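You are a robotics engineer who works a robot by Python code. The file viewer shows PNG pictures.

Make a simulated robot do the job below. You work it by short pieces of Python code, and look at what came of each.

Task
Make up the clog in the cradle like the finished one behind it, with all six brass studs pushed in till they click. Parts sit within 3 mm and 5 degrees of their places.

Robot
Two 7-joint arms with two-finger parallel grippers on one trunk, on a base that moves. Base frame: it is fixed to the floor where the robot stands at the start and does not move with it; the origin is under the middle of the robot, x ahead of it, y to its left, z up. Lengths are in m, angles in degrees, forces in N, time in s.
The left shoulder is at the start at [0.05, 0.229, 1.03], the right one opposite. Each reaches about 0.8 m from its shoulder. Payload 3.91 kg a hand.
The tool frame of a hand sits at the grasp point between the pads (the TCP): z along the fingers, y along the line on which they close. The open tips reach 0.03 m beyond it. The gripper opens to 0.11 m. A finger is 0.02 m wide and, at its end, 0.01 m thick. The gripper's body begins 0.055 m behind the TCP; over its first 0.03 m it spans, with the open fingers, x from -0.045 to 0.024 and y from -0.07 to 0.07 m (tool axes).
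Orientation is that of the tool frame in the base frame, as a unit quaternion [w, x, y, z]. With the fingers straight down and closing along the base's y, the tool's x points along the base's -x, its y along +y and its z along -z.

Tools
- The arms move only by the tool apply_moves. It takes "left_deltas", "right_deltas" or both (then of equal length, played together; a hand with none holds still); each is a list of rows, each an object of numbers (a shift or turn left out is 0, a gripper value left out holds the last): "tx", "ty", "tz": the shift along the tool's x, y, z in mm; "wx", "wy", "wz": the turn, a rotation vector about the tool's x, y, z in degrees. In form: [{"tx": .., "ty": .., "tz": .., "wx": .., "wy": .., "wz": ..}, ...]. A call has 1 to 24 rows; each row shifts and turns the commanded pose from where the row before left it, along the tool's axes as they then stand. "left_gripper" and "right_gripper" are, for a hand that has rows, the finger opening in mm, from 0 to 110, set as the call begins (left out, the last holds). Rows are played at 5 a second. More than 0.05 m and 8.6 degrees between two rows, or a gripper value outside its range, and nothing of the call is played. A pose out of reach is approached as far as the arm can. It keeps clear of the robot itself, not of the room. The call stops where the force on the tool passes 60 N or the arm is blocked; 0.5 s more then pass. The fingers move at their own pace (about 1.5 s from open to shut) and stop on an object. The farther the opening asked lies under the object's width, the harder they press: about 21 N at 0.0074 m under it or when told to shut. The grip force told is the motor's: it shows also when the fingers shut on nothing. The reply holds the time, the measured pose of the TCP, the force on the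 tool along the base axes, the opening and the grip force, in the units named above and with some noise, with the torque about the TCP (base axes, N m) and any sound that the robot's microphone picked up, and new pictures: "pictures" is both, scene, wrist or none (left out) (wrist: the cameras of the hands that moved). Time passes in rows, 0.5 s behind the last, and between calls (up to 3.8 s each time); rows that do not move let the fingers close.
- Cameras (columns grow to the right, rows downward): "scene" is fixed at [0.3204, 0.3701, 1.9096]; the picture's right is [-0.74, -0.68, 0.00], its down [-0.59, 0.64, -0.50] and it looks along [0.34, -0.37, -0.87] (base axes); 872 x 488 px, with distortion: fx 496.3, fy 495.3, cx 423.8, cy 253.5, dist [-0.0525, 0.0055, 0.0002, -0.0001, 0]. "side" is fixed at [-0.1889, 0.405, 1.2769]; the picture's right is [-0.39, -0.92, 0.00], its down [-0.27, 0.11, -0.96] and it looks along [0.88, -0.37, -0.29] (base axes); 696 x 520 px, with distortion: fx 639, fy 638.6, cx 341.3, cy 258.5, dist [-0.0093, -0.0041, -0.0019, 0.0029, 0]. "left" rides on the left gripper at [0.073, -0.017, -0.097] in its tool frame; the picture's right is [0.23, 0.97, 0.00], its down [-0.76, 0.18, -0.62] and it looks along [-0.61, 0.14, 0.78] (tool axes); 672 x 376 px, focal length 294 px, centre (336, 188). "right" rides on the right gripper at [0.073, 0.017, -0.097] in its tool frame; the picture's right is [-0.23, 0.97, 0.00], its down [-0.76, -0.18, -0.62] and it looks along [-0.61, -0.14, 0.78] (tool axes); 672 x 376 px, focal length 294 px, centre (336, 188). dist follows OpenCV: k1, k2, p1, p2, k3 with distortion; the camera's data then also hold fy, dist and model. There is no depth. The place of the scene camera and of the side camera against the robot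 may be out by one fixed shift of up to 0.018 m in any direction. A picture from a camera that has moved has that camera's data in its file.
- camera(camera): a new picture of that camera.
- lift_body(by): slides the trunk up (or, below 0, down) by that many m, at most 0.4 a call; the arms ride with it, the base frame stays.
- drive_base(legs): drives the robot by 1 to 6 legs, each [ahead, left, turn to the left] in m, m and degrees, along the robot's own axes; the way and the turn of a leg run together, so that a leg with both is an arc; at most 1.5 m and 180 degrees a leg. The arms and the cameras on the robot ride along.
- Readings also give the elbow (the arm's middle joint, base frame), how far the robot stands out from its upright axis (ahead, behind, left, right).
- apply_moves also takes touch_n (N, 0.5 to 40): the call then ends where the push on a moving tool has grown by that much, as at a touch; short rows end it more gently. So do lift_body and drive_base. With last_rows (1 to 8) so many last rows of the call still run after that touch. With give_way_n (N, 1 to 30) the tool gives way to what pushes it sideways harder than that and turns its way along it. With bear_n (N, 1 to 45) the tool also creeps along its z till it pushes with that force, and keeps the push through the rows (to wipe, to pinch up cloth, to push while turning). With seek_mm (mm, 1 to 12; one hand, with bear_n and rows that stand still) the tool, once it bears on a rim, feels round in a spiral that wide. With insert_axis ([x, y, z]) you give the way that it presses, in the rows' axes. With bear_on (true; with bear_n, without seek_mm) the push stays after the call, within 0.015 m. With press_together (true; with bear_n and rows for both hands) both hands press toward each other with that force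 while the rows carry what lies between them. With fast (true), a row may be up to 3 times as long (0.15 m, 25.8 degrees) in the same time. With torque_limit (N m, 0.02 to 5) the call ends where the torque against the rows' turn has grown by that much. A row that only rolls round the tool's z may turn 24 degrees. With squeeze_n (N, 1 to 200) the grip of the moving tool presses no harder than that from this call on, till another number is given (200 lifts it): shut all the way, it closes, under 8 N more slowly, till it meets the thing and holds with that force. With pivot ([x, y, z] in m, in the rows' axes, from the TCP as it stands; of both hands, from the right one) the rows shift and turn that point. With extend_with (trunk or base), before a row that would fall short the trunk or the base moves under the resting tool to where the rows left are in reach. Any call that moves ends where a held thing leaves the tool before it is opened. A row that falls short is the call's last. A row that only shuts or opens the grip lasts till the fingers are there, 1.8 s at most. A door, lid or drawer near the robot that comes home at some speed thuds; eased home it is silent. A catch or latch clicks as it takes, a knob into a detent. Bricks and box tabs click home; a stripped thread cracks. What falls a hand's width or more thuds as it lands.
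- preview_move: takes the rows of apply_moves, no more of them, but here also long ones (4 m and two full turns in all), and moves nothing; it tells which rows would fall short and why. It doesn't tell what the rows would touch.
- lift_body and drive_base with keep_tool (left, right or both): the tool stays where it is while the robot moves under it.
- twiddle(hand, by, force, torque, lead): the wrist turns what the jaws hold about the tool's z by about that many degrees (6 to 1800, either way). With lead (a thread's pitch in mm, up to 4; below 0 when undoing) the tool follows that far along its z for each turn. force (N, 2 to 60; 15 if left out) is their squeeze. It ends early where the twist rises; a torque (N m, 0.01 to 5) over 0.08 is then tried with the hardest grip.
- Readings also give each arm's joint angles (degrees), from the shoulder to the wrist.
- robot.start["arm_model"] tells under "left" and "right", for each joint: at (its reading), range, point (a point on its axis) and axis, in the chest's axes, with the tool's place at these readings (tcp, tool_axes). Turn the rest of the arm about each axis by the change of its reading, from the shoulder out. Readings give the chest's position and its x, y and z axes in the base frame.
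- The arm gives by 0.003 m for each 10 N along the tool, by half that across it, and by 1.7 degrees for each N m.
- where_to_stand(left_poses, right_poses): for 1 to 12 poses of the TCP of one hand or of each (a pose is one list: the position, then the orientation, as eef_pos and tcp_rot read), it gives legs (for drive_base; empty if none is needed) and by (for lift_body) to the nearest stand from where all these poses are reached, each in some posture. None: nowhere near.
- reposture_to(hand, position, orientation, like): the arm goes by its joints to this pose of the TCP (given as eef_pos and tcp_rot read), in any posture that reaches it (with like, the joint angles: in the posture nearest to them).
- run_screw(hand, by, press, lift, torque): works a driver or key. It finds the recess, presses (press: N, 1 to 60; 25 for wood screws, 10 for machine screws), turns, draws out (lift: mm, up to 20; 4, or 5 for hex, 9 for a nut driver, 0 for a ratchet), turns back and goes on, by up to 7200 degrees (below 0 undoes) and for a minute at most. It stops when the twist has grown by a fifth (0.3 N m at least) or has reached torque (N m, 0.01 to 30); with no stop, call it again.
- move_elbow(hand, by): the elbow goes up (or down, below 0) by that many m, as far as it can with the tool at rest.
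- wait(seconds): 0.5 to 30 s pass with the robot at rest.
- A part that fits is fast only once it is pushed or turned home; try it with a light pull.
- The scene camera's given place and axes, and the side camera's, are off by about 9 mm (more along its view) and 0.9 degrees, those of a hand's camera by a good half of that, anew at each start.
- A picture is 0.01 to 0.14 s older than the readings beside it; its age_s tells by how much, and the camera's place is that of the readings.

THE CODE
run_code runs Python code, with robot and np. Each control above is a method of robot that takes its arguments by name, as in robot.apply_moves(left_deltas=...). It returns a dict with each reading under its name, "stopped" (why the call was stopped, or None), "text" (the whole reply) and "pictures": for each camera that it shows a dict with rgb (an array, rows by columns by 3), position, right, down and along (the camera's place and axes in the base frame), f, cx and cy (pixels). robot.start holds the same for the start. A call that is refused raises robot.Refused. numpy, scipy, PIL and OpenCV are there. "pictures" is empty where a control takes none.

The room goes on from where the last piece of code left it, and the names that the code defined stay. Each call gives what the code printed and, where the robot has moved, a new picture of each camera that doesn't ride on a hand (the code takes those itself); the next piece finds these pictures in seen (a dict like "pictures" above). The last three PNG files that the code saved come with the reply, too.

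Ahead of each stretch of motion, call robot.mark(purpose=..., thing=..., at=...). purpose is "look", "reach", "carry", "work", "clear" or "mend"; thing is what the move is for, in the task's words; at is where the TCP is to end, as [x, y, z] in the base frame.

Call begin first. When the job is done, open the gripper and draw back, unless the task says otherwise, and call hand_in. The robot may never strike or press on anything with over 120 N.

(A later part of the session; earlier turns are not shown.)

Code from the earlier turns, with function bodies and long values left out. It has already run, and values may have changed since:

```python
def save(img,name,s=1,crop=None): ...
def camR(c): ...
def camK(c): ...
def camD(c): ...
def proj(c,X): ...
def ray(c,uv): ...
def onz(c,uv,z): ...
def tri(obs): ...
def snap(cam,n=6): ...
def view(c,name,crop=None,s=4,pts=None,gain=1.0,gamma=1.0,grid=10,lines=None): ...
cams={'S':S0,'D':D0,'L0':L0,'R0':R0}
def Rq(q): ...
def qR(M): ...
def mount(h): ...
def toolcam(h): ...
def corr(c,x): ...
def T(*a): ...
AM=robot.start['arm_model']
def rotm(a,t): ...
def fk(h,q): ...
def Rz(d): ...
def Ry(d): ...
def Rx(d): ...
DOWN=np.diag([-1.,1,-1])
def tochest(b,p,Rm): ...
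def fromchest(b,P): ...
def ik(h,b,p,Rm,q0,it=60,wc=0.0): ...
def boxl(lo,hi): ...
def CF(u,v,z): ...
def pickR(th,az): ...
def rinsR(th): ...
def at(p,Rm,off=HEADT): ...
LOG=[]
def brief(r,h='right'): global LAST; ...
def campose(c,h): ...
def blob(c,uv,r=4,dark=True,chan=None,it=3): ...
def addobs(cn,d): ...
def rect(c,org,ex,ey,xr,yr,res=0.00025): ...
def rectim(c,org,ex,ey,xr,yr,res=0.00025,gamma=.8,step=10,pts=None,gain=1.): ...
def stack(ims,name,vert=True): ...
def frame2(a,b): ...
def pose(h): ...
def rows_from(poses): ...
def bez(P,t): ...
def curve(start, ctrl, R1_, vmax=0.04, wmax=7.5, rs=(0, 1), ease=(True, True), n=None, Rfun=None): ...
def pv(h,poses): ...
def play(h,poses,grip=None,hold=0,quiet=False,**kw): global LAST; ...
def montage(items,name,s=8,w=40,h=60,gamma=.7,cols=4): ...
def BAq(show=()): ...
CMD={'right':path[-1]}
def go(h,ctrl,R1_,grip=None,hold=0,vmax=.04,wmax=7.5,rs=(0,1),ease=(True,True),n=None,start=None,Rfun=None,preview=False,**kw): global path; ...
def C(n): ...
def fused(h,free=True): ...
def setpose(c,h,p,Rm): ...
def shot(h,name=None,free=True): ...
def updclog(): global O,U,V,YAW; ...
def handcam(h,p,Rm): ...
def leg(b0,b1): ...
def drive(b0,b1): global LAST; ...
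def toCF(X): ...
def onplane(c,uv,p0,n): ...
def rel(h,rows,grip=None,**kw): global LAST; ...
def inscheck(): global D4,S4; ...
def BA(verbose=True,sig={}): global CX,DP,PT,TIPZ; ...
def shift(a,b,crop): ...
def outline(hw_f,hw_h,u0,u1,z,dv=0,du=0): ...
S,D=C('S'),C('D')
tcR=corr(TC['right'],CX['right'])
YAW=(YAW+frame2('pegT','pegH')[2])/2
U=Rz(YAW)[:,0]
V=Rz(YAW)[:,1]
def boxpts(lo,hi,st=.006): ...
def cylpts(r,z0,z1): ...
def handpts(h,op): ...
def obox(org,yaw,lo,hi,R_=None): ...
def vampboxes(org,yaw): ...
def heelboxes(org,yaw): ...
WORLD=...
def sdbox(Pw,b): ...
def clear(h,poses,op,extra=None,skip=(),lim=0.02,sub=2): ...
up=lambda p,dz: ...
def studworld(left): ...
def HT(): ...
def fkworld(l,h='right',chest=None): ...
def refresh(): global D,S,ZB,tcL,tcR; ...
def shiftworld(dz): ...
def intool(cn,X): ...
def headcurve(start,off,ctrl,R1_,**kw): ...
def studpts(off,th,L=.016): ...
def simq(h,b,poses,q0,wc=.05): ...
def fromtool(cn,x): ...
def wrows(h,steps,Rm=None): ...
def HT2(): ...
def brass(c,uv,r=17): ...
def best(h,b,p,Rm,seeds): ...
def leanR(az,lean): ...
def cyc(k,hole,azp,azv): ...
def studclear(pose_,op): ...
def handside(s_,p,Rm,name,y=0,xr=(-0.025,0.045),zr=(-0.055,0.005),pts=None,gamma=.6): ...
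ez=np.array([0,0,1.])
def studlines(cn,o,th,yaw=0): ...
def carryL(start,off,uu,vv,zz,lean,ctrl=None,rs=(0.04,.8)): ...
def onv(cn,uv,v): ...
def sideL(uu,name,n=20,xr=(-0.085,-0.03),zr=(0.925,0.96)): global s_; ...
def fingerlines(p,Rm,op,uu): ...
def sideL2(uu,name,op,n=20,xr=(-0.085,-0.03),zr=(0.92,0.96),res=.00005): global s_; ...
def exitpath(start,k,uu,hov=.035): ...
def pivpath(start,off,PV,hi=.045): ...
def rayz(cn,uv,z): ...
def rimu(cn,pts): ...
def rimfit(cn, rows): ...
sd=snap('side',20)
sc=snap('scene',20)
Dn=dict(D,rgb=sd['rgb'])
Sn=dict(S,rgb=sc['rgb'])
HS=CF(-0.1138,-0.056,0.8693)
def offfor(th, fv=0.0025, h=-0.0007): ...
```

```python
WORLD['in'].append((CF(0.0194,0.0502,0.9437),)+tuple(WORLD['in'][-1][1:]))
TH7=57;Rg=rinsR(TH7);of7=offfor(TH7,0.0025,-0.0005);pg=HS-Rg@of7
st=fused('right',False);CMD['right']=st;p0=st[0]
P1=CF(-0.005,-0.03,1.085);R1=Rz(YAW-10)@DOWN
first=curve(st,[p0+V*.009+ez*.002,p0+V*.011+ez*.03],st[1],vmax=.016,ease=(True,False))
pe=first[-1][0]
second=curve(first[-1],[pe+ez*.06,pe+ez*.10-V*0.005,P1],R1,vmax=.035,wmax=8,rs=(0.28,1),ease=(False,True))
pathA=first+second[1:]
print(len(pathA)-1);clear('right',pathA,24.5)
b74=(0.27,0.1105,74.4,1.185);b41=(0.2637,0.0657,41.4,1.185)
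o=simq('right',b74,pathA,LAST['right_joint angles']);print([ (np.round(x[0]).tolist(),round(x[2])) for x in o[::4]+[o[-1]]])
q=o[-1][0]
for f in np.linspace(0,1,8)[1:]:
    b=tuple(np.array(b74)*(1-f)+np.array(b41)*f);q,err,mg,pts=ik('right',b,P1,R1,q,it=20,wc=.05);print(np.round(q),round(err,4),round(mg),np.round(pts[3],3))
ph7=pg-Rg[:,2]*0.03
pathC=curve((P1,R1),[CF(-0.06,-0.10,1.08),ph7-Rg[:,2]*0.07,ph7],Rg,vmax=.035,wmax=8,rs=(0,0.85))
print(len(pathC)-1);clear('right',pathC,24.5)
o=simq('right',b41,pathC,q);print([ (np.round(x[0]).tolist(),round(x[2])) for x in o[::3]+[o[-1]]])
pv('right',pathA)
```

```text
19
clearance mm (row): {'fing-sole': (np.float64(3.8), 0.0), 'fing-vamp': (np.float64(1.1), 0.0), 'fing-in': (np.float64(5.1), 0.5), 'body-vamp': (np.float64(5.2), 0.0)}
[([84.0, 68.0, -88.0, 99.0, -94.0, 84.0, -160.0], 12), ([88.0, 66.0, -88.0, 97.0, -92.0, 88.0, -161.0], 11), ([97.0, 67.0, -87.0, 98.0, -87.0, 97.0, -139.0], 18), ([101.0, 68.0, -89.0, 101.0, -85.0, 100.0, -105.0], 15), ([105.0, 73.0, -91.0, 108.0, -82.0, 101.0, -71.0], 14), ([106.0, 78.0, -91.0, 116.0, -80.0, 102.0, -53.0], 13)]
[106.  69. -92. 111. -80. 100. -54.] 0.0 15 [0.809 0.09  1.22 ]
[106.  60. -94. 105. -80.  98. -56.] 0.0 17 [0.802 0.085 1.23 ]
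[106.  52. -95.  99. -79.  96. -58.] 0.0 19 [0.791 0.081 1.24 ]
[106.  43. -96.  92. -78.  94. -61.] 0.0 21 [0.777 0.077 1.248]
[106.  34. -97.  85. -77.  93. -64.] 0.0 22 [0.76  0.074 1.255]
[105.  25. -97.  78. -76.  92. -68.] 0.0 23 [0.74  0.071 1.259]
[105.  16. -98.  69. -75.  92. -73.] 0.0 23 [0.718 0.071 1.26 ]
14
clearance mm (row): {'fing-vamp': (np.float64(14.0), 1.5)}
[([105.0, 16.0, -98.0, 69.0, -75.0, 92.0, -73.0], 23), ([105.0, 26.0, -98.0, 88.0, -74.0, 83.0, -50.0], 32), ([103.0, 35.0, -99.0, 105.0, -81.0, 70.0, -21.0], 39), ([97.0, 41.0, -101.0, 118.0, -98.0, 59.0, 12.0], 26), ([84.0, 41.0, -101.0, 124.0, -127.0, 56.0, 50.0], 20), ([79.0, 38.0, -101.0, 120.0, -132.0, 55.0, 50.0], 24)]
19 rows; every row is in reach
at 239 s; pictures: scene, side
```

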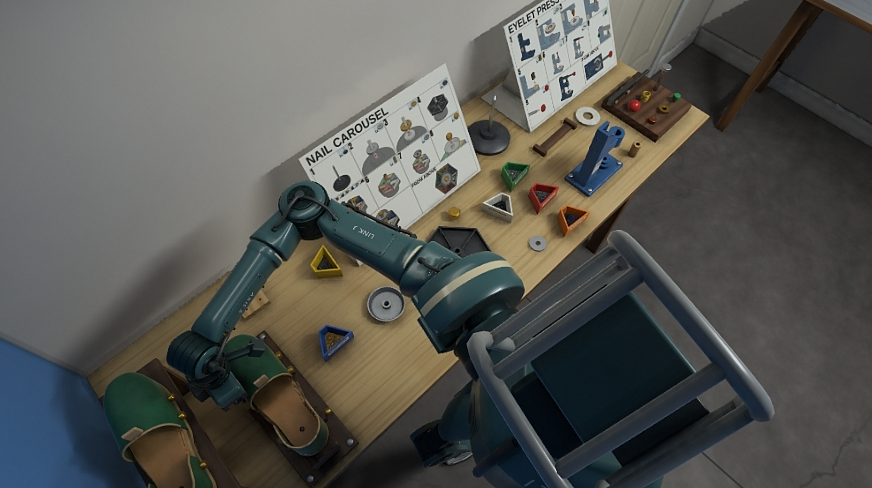

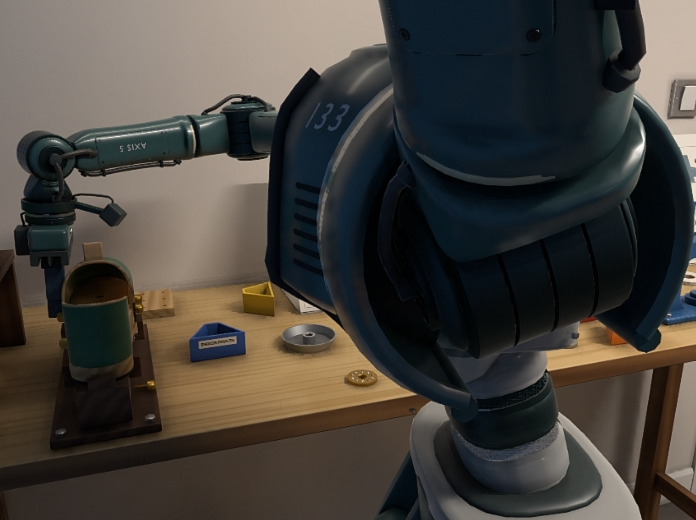

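```python
P1=CF(-0.003,-0.045,1.088)
second=curve(first[-1],[pe+ez*.06,pe+ez*.105-V*0.005,P1],R1,vmax=.035,wmax=8,rs=(0.28,1),ease=(False,True))
pathA=first+second[1:];clear('right',pathA[3:],24.5)
robot.mark(purpose='clear',thing='front left brass stud',at=[float(x) for x in P1])
r=play('right',pathA);CMD['right']=pathA[-1]
if not r['stopped'] and not r.get('heard'):
    b0=LAST['robot x, y, heading'];lg=leg(b0,(0.262,0.067,41.3));print(lg)
    robot.mark(purpose='mend',thing='fallen brass stud on the cradle plate',at=[float(x) for x in P1])
    r=robot.drive_base(legs=[lg],keep_tool='right');brief(r)
    CMD['right']=fused('right',False);print(toCF(CMD['right'][0]))
```

```text
clearance mm (row): {'fing-sole': (np.float64(16.7), 0.0), 'fing-vamp': (np.float64(11.8), 0.0), 'fing-in': (np.float64(7.1), 0.0)}
t 243.2 stopped: None | pos [0.7194 0.3569 1.0881] err mm [0.3 1.1 0.1] rot err [-0.25 -0.12  0.26]
   F [-0.9, -0.1, -0.1] T [-0.01, -0.02, 0.02] open 0.0244 grip 0.3 q [97.8, 79.7, -80.0, 117.8, -80.2, 105.2, -52.8] elbow [0.815, 0.0817, 1.1958]
   {"right joints allow a turn about the tool's z of": [220.0, -120.0], 'chest position': [0.2708, 0.1106, 1.1835]}
[-0.04454826115699105, -0.015064110200508529, -33.10000000000001]
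t 248.4 stopped: None
   right_eef_pos [0.7228, 0.3533, 1.087]
   right_tcp_rot [0.001, 0.126, 0.992, -0.003]
   right_force [0.2, -0.4, -0.4]
   right_torque [0.04, 0.0, 0.0]
   right_opening 0.0244
   right_finger_force 0.1
   right_joint angles [97.0, 18.4, -84.0, 71.8, -86.2, 100.1, -71.1]
   right_elbow [0.7246, 0.0565, 1.2245]
   robot x, y, heading [0.2588, 0.0657, 40.2]
   chest position [0.2599, 0.0676, 1.1862]
[ 0.0009 -0.0472  1.0874]
at 248 s; pictures: scene, side
```

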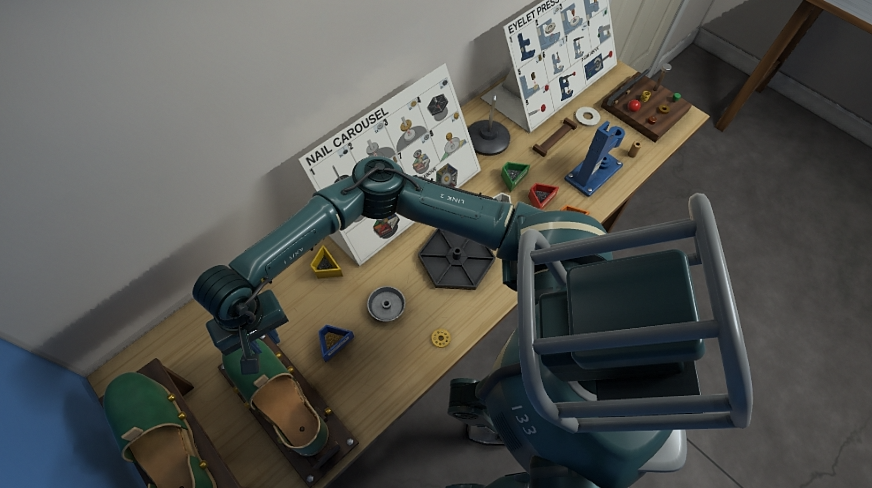

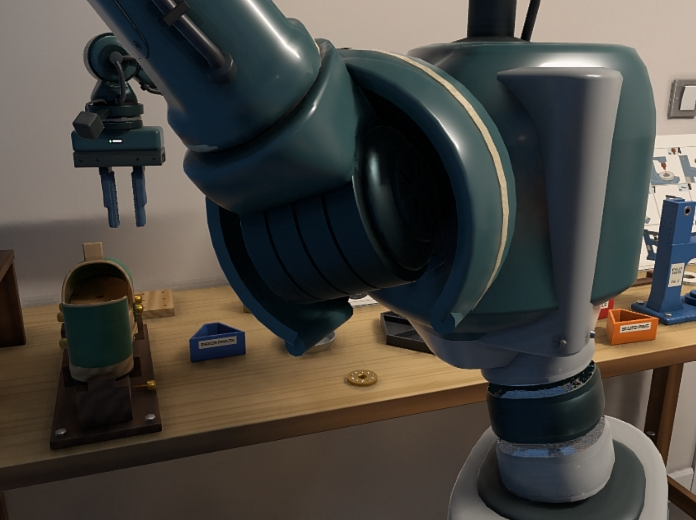

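```python
sd=snap('side',20);view(sd,'a.png',(45,235,165,400),s=7,gamma=.6)
c=shot('right','m0',free=False);view(c,'b.png',s=2,gamma=.7,grid=50)
bnow=(0.2599,0.0676,40.2,1.186)
st=CMD['right']
pathC=curve(st,[CF(-0.06,-0.11,1.085),ph7-Rg[:,2]*0.07,ph7],Rg,vmax=.035,wmax=8,rs=(0,0.85))
print(len(pathC)-1);clear('right',pathC,24.5,lim=.03)
o=simq('right',bnow,pathC,LAST['right_joint angles']);print([ (np.round(x[0]).tolist(),round(x[2]),np.round(x[3],2).tolist()) for x in o[::3]+[o[-1]]])
pv('right',pathC)
```

```text
14
clearance mm (row): {'fing-vamp': (np.float64(28.5), 1.5), 'fing-cradle': (np.float64(21.3), 14.0)}
[([98.0, 18.0, -86.0, 71.0, -85.0, 99.0, -72.0], 16, [0.72, 0.06, 1.23]), ([99.0, 27.0, -88.0, 89.0, -81.0, 90.0, -49.0], 25, [0.74, 0.01, 1.23]), ([96.0, 36.0, -90.0, 105.0, -85.0, 77.0, -21.0], 38, [0.75, -0.03, 1.21]), ([90.0, 41.0, -92.0, 118.0, -100.0, 65.0, 10.0], 26, [0.76, -0.06, 1.18]), ([78.0, 40.0, -95.0, 123.0, -127.0, 60.0, 45.0], 21, [0.75, -0.06, 1.13]), ([74.0, 37.0, -95.0, 119.0, -131.0, 58.0, 45.0], 25, [0.75, -0.05, 1.11])]
14 rows; every row is in reach
at 248 s; pictures: scene, side, a.png, b.png
```

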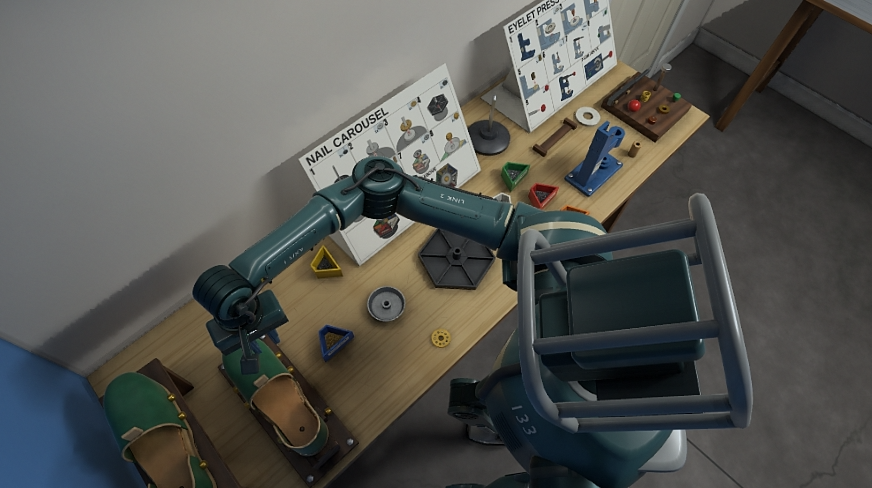

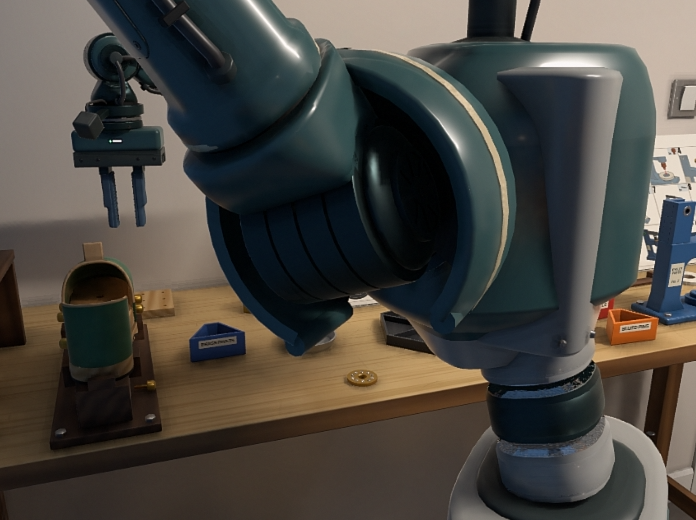

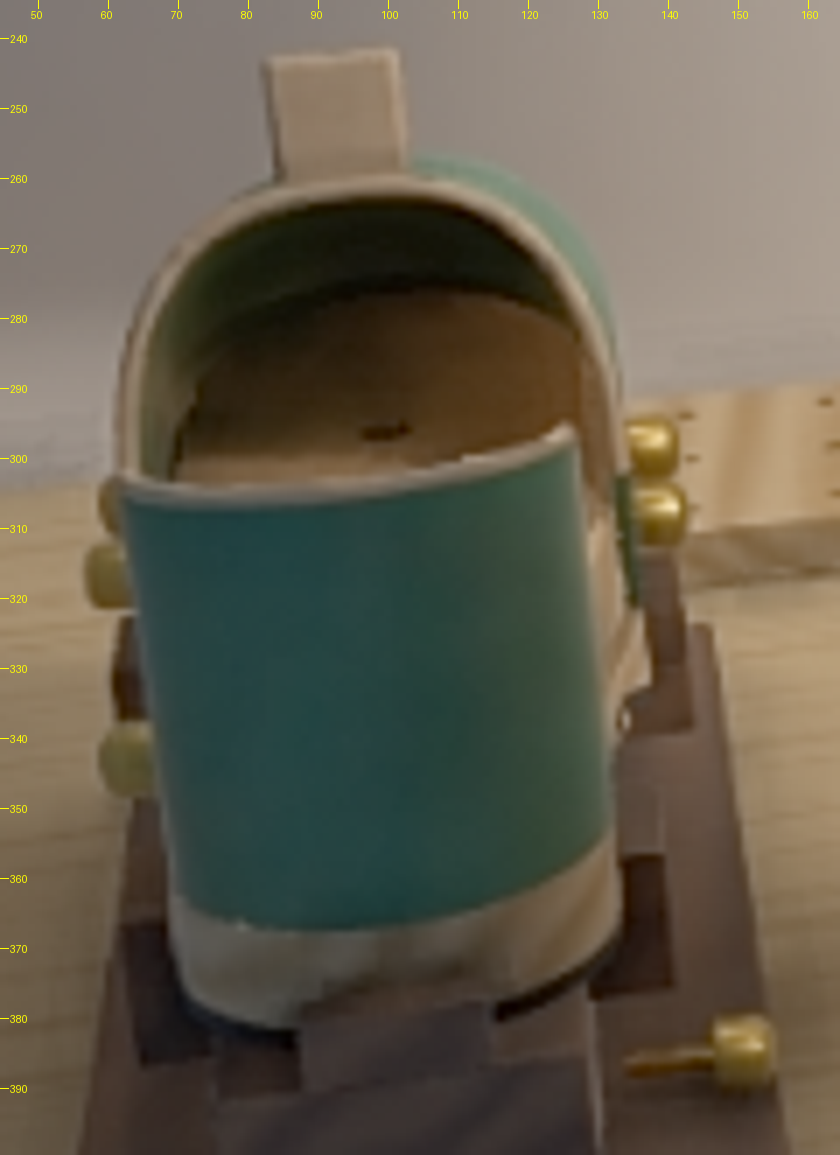

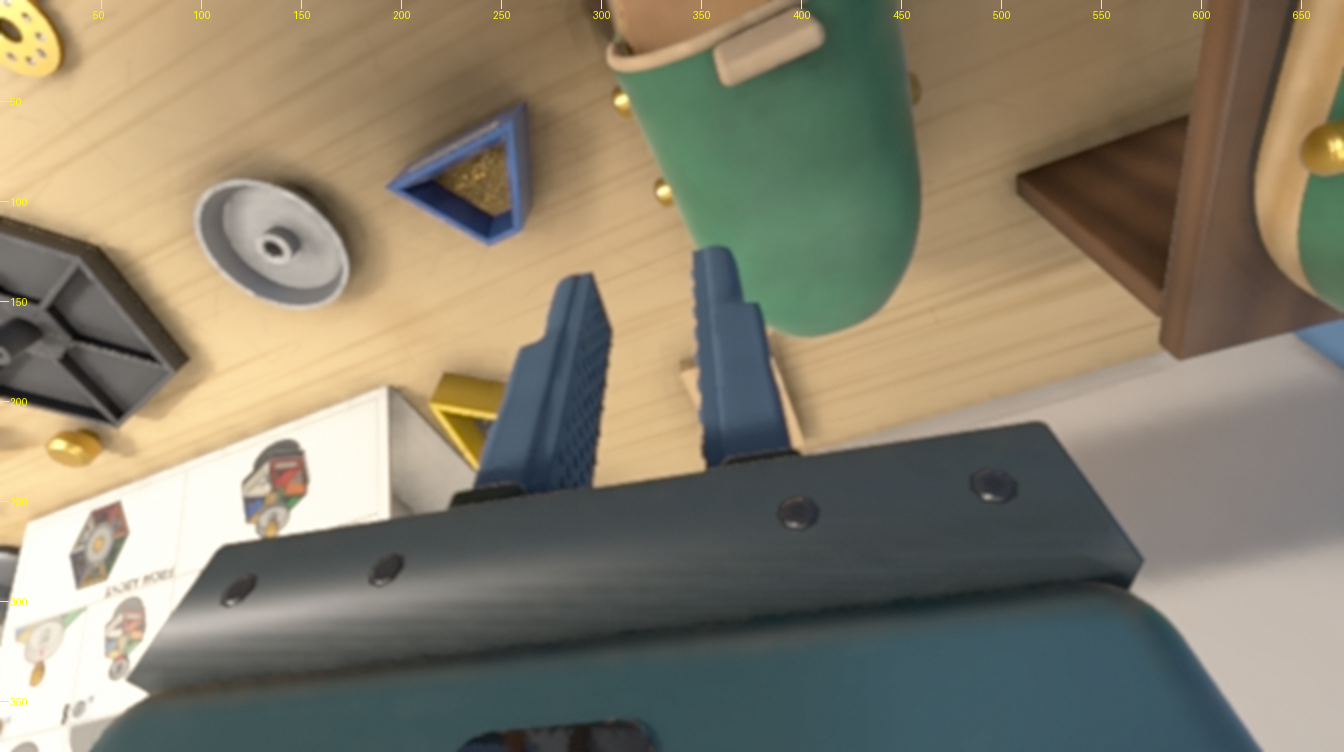

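```python
ph7=pg-Rg[:,2]*0.022
pathC=curve(st,[CF(-0.06,-0.11,1.085),ph7-Rg[:,2]*0.075,ph7],Rg,vmax=.033,wmax=8,rs=(0,0.85))
clear('right',pathC,24.5,lim=.03)
robot.mark(purpose='mend',thing='fallen brass stud on the cradle plate',at=[float(x) for x in pg])
r=play('right',pathC,hold=1);CMD['right']=pathC[-1]
c=shot('right','m1');view(c,'a.png',(250,40,390,180),s=8,gamma=.7,pts=[proj(C('m1'),HS)[0]])
sd=snap('side',20);view(sd,'b.png',(115,320,215,410),s=11,gamma=.6)
print(toCF(fused('right')[0]),toCF(ph7))
```

```text
clearance mm (row): {'fing-vamp': (np.float64(28.4), 1.5), 'fing-cradle': (np.float64(18.3), 14.0), 'fing-bench': (np.float64(26.0), 14.0)}
t 251.6 stopped: None | pos [0.6068 0.3203 0.9054] err mm [0.9 1.1 0.1] rot err [ 0.03 -0.32  0.07]
   F [-0.8, 0.3, 0.5] T [0.01, -0.01, -0.02] open 0.0244 grip 0.0 q [67.0, 36.8, -87.6, 118.2, -132.7, 62.5, 40.8] elbow [0.7385, -0.0493, 1.0813]
   {"right joints allow a turn about the tool's z of": [180.0, -270.0], 'chest position': [0.26, 0.0669, 1.18]}
[-0.1135 -0.0887  0.9055] [-0.1135 -0.0891  0.9053]
at 252 s; pictures: scene, side, a.png, b.png
```

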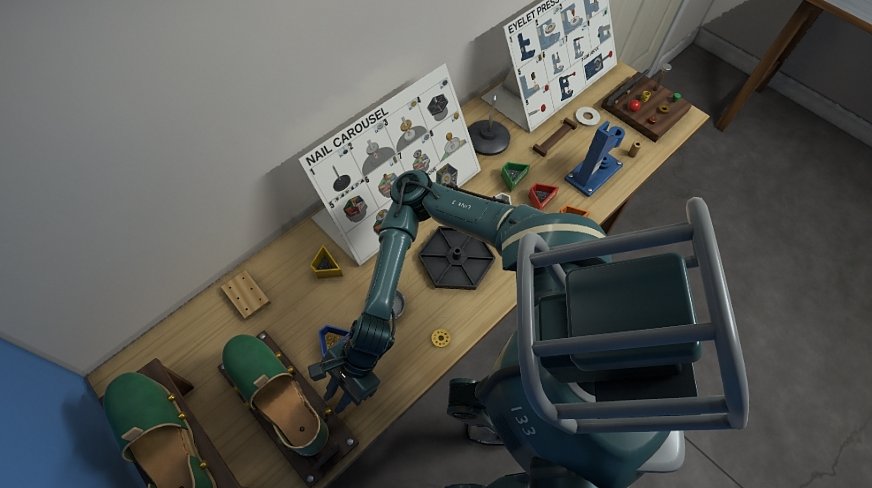

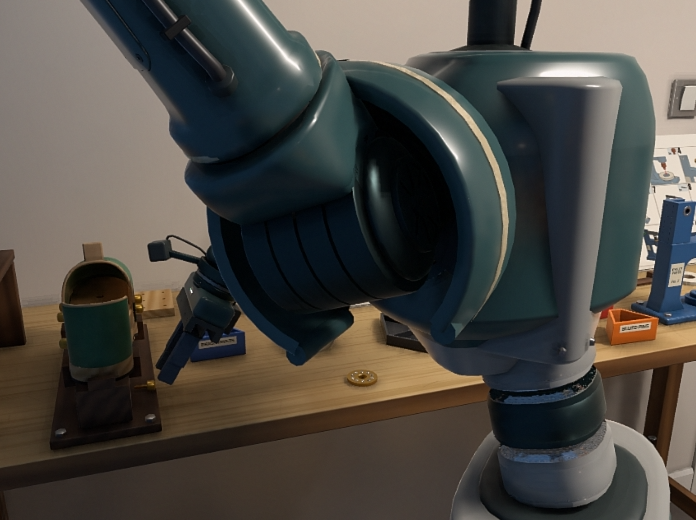

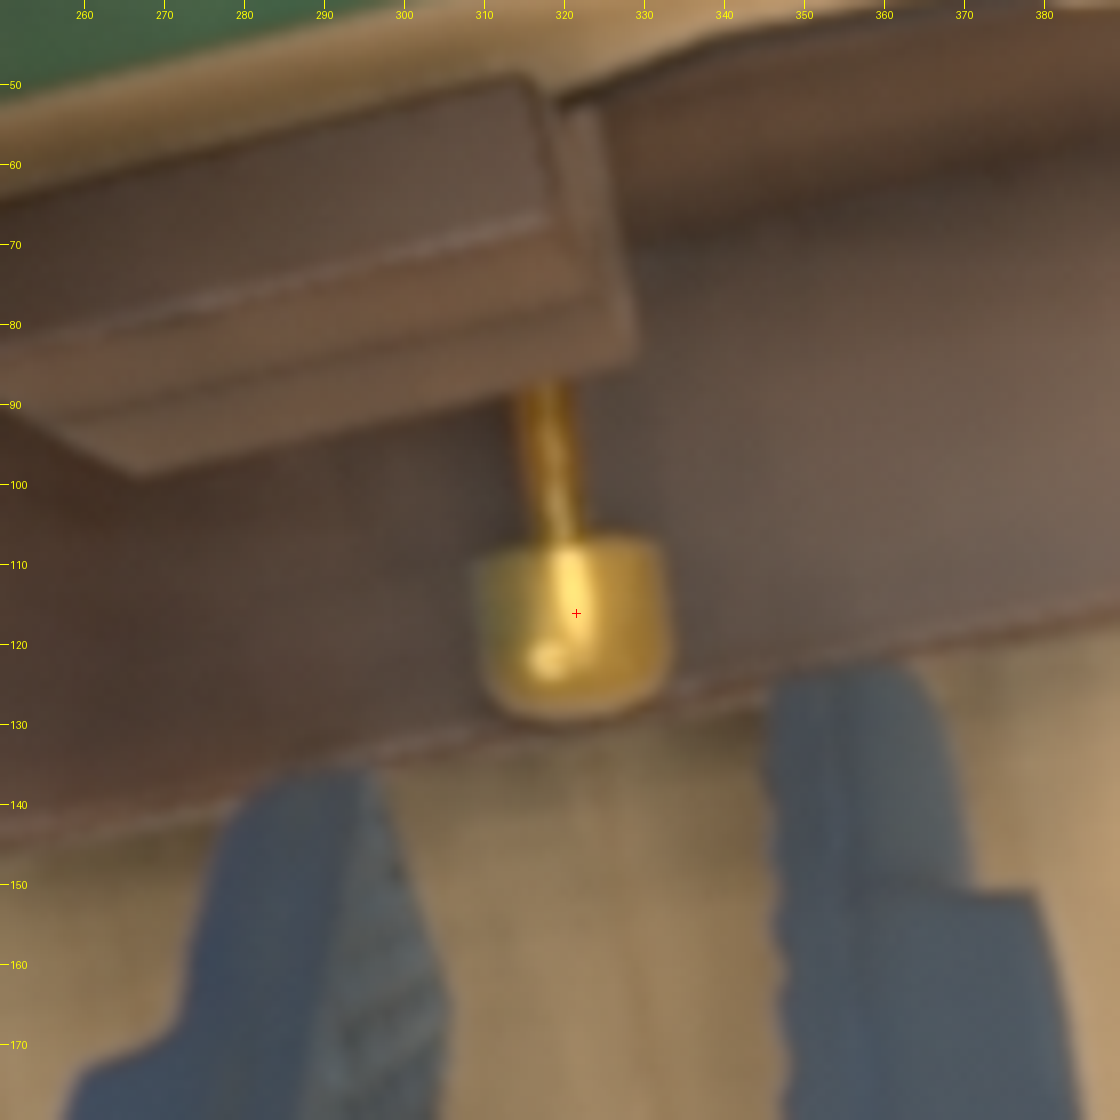

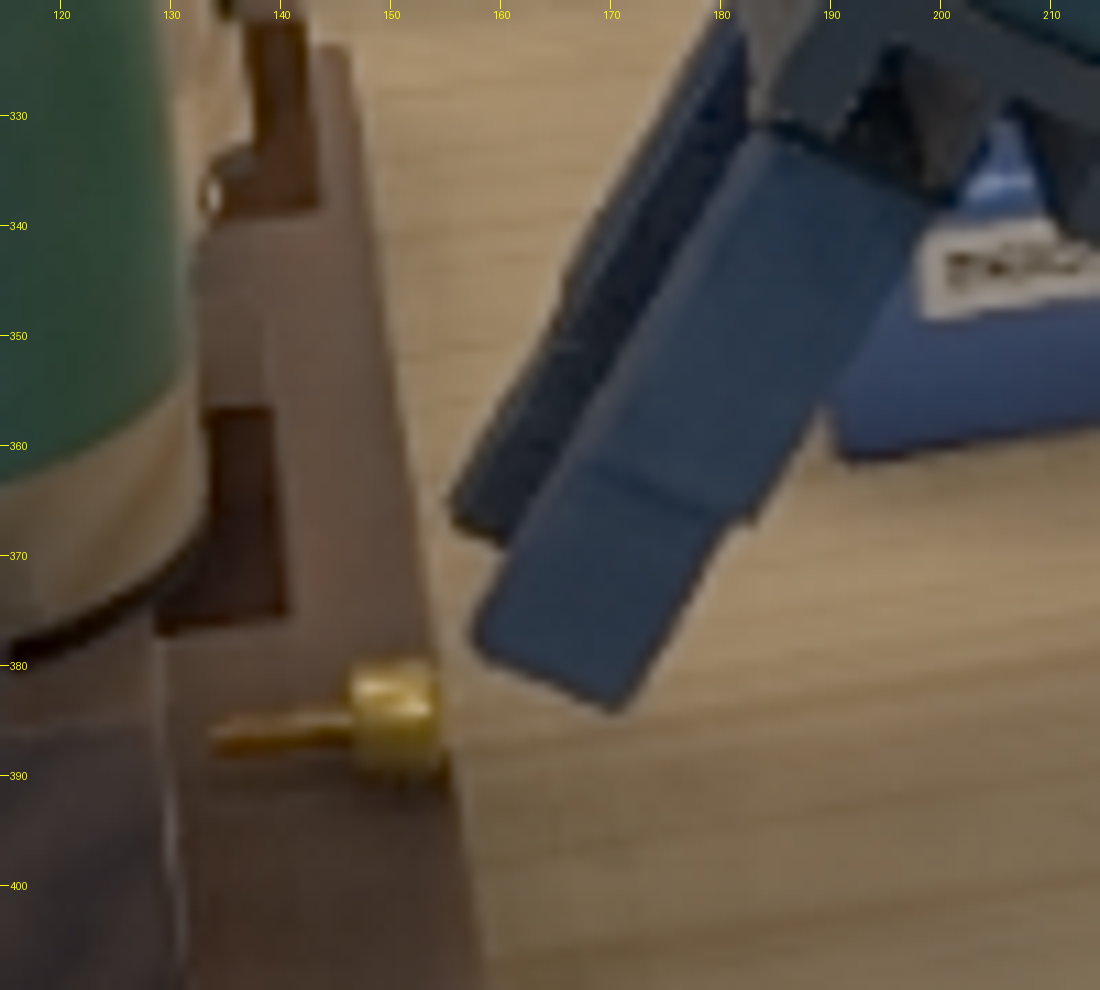

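```python
cm=C('m1');Dn=dict(D,rgb=sd['rgb'])
for nm,uv in dict(faceL=(308.3,109.8),faceR=(331.8,106.5),sh0=(319.7,106),sh1=(317.6,88.5),ctr=(321,118),back=(322,129.3),edgeL=(255,143.5),edgeR=(385,116.8)).items():
    print(nm,np.round(toCF(onz(cm,uv,0.8693 if 'edge' not in nm else 0.8625)),4))
X,e=tri([(cm,(321,117.8)),(Dn,(150.3,384.8))]);print('tri',toCF(X),e, 'in tool',intool('m1',X))
p,Rm=fused('right')
# finger corners in the side picture
for y in (-0.0122,0.0122,-0.0225,0.0225):
    print(y,[np.round(proj(D,p+Rm@np.array([x,y,TIPZ]))[0],1) for x in (0.01,-0.01)], np.round(toCF(p+Rm@np.array([0.01,y,TIPZ])),4))
rectim(cm,CF(0,0,0.8693),U,V,(-0.14,-0.09),(-0.075,-0.03),res=0.00005,step=5,gamma=.7).save('a.png')
pts=[proj(D,p+Rm@np.array([x,y,TIPZ]))[0] for x in (0.01,-0.01) for y in (-0.0122,0.0122,-0.0225,0.0225)]
view(sd,'b.png',(130,350,185,395),s=20,gamma=.6,pts=pts)
```

```text
faceL [-0.1206 -0.051   0.8693]
faceR [-0.1071 -0.052   0.8693]
sh0 [-0.1138 -0.0503  0.8693]
sh1 [-0.1132 -0.0407  0.8693]
ctr [-0.1143 -0.0569  0.8693]
back [-0.115  -0.0632  0.8693]
edgeL [-0.158  -0.0629  0.8625]
edgeR [-0.0787 -0.0626  0.8625]
tri [-0.1142 -0.0564  0.8697] [array([-0.1, -0.9]), array([0.4, 0. ])] in tool [ 0.0076 -0.0008  0.0477]
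-0.0122 [array([157.1, 375.3]), array([171.1, 380.9])] [-0.1257 -0.0652  0.8876]
0.0122 [array([155.8, 367.1]), array([169.5, 372.6])] [-0.1013 -0.0652  0.8877]
-0.0225 [array([157.6, 378.9]), array([171.8, 384.5])] [-0.136  -0.0653  0.8876]
0.0225 [array([155.3, 363.7]), array([168.8, 369.2])] [-0.091  -0.0652  0.8878]
at 252 s; pictures: a.png, b.png
```

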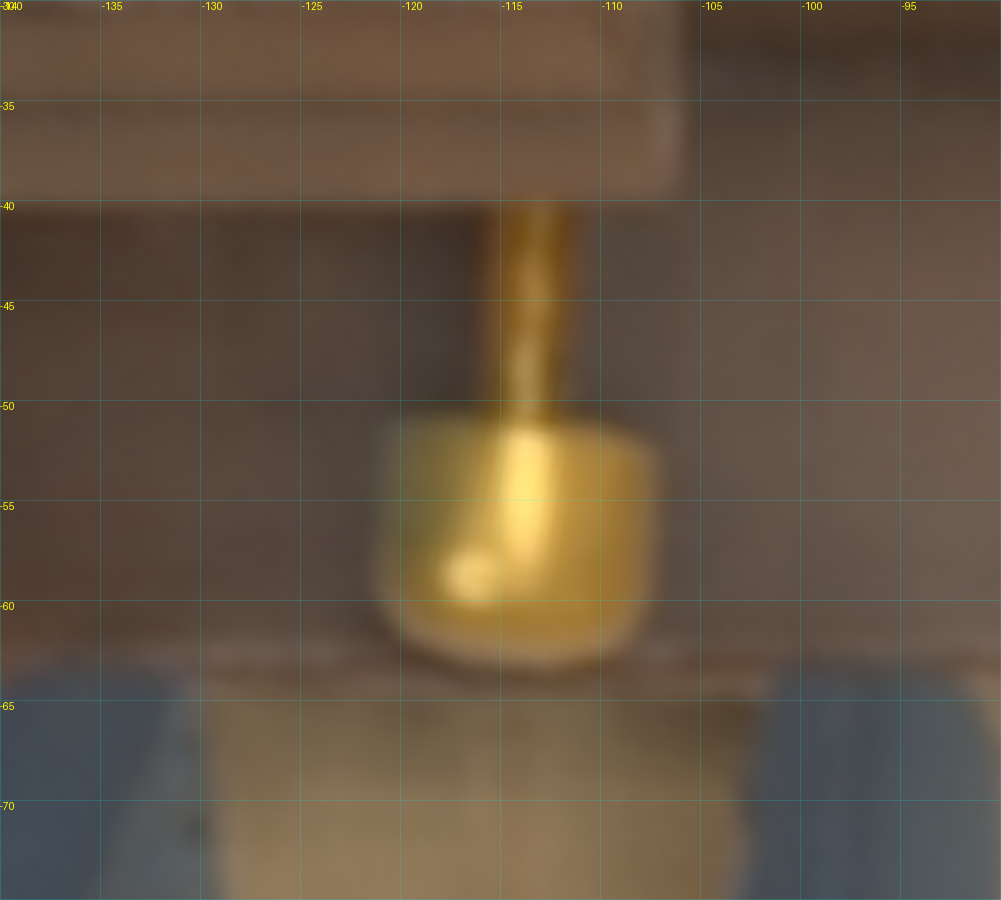

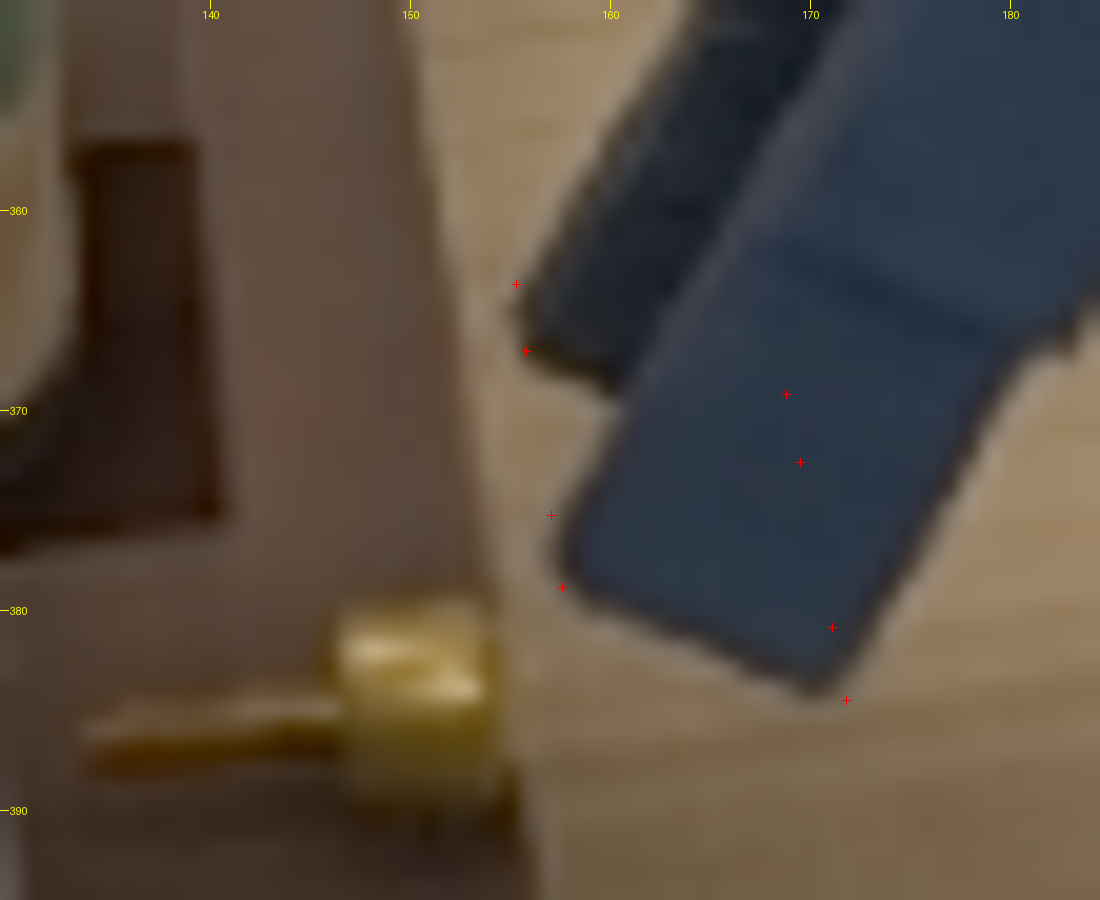

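```python
HS2=CF(-0.1141,-0.0564,0.8695)
Rg2=Rz(-3.2)@Rg
pg2=HS2-Rg2@of7
st=(fused('right')[0],CMD['right'][1])
pth=curve(st,[pg2],Rg2,vmax=.005,wmax=2,rs=(0,.6))
print(len(pth)-1,toCF(pg2))
r=play('right',pth,touch_n=3);CMD['right']=pth[-1]
c=shot('right','m2',free=not r['stopped']);cm=C('m2');p,Rm=fused('right',not r['stopped'])
print(toCF(p),toCF(p+Rm@np.array([0.01,0,TIPZ])))
view(c,'a.png',(280,85,365,170),s=12,gamma=.7,pts=[proj(cm,HS2)[0],proj(tcR,of7)[0]])
sd=snap('side',20)
pts=[proj(D,p+Rm@np.array([x,y,TIPZ]))[0] for x in (0.01,-0.01) for y in (-0.0122,0.0122,-0.0225,0.0225)]
view(sd,'b.png',(125,360,180,405),s=20,gamma=.6,pts=pts)
```

```text
7 [-0.115  -0.0775  0.887 ]
t 253.2 stopped: None | pos [0.6063 0.3293 0.8874] err mm [ 1.1 -1.6  0.3] rot err [0.34 0.02 0.16]
   F [0.6, -0.7, 0.6] T [0.01, -0.04, 0.03] open 0.0243 grip 0.1 q [64.6, 34.2, -87.8, 115.3, -136.7, 62.6, 44.2] elbow [0.7321, -0.039, 1.0668]
   {"right joints allow a turn about the tool's z of": [180.0, -280.0], 'chest position': [0.26, 0.0668, 1.18]}
[-0.1143 -0.0783  0.8878] [-0.1131 -0.0548  0.8701]
at 253 s; pictures: scene, side, a.png, b.png
```

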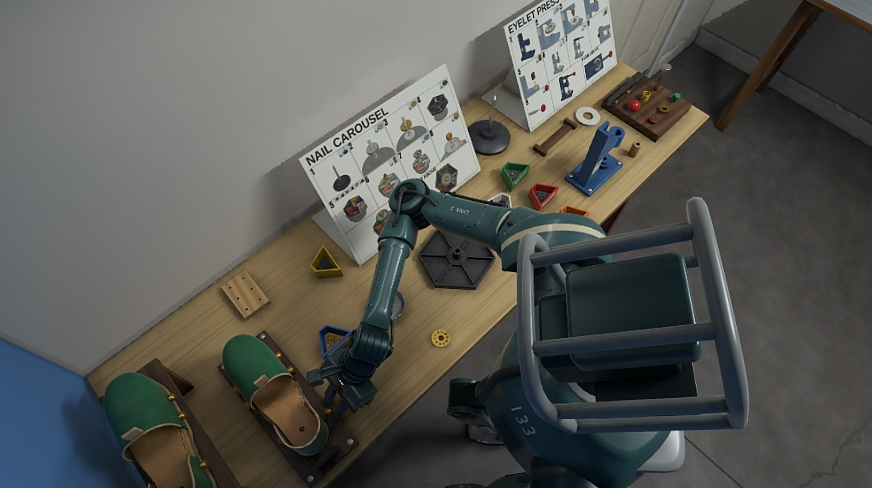

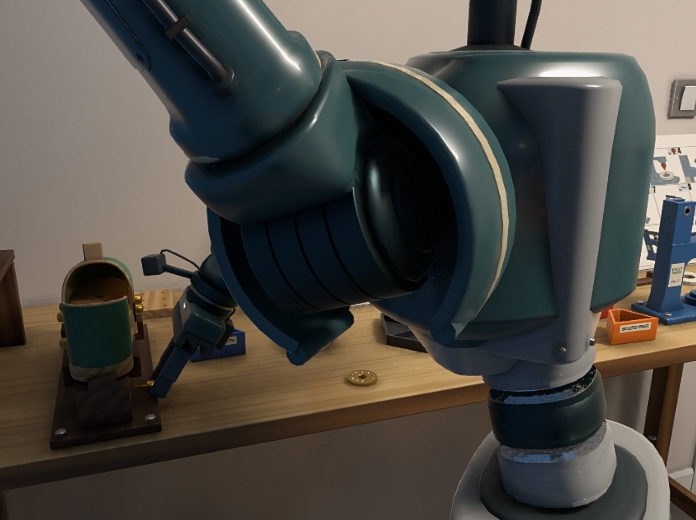

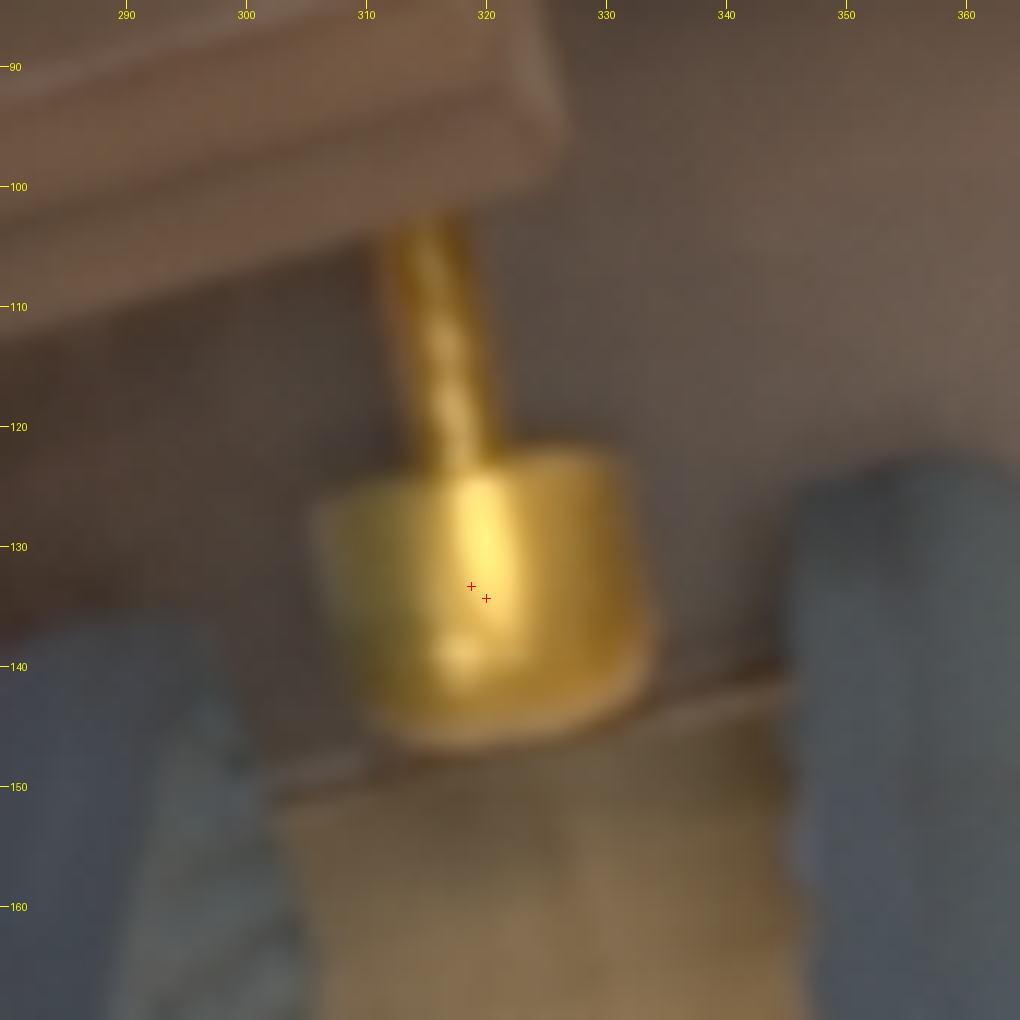

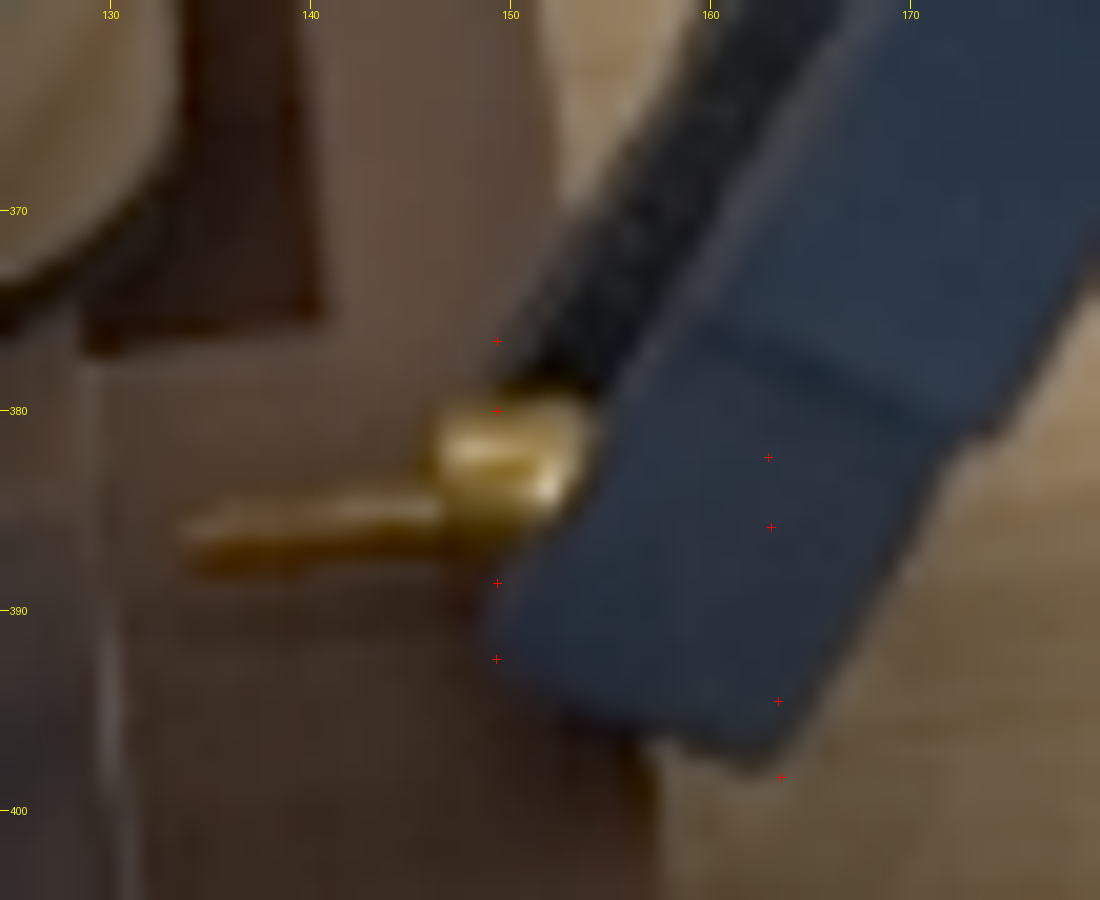

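```python
r=rel('right',[{}],grip=0)
c=shot('right','m3');cm=C('m3');p,Rm=fused('right')
view(c,'a.png',(280,85,365,170),s=12,gamma=.7,pts=[proj(tcR,of7)[0]])
sd=snap('side',20)
pts=[proj(D,p+Rm@np.array([x,y,TIPZ]))[0] for x in (0.01,-0.01) for y in (-0.0062,0.0062,-0.0165,0.0165)]
view(sd,'b.png',(125,360,180,405),s=20,gamma=.6,pts=pts)
```

```text
t 254.1 stopped: None | pos [0.6043 0.3296 0.8877] CF [-0.1158 -0.0789  0.8877]
   F [-0.2, -0.1, 1.2] T [0.02, 0.02, 0.0] open 0.0122 grip 20.9 q [64.5, 34.2, -87.9, 115.4, -136.9, 62.6, 44.3]
   {'chest position': [0.26, 0.0668, 1.1799]}
at 254 s; pictures: scene, side, a.png, b.png
```

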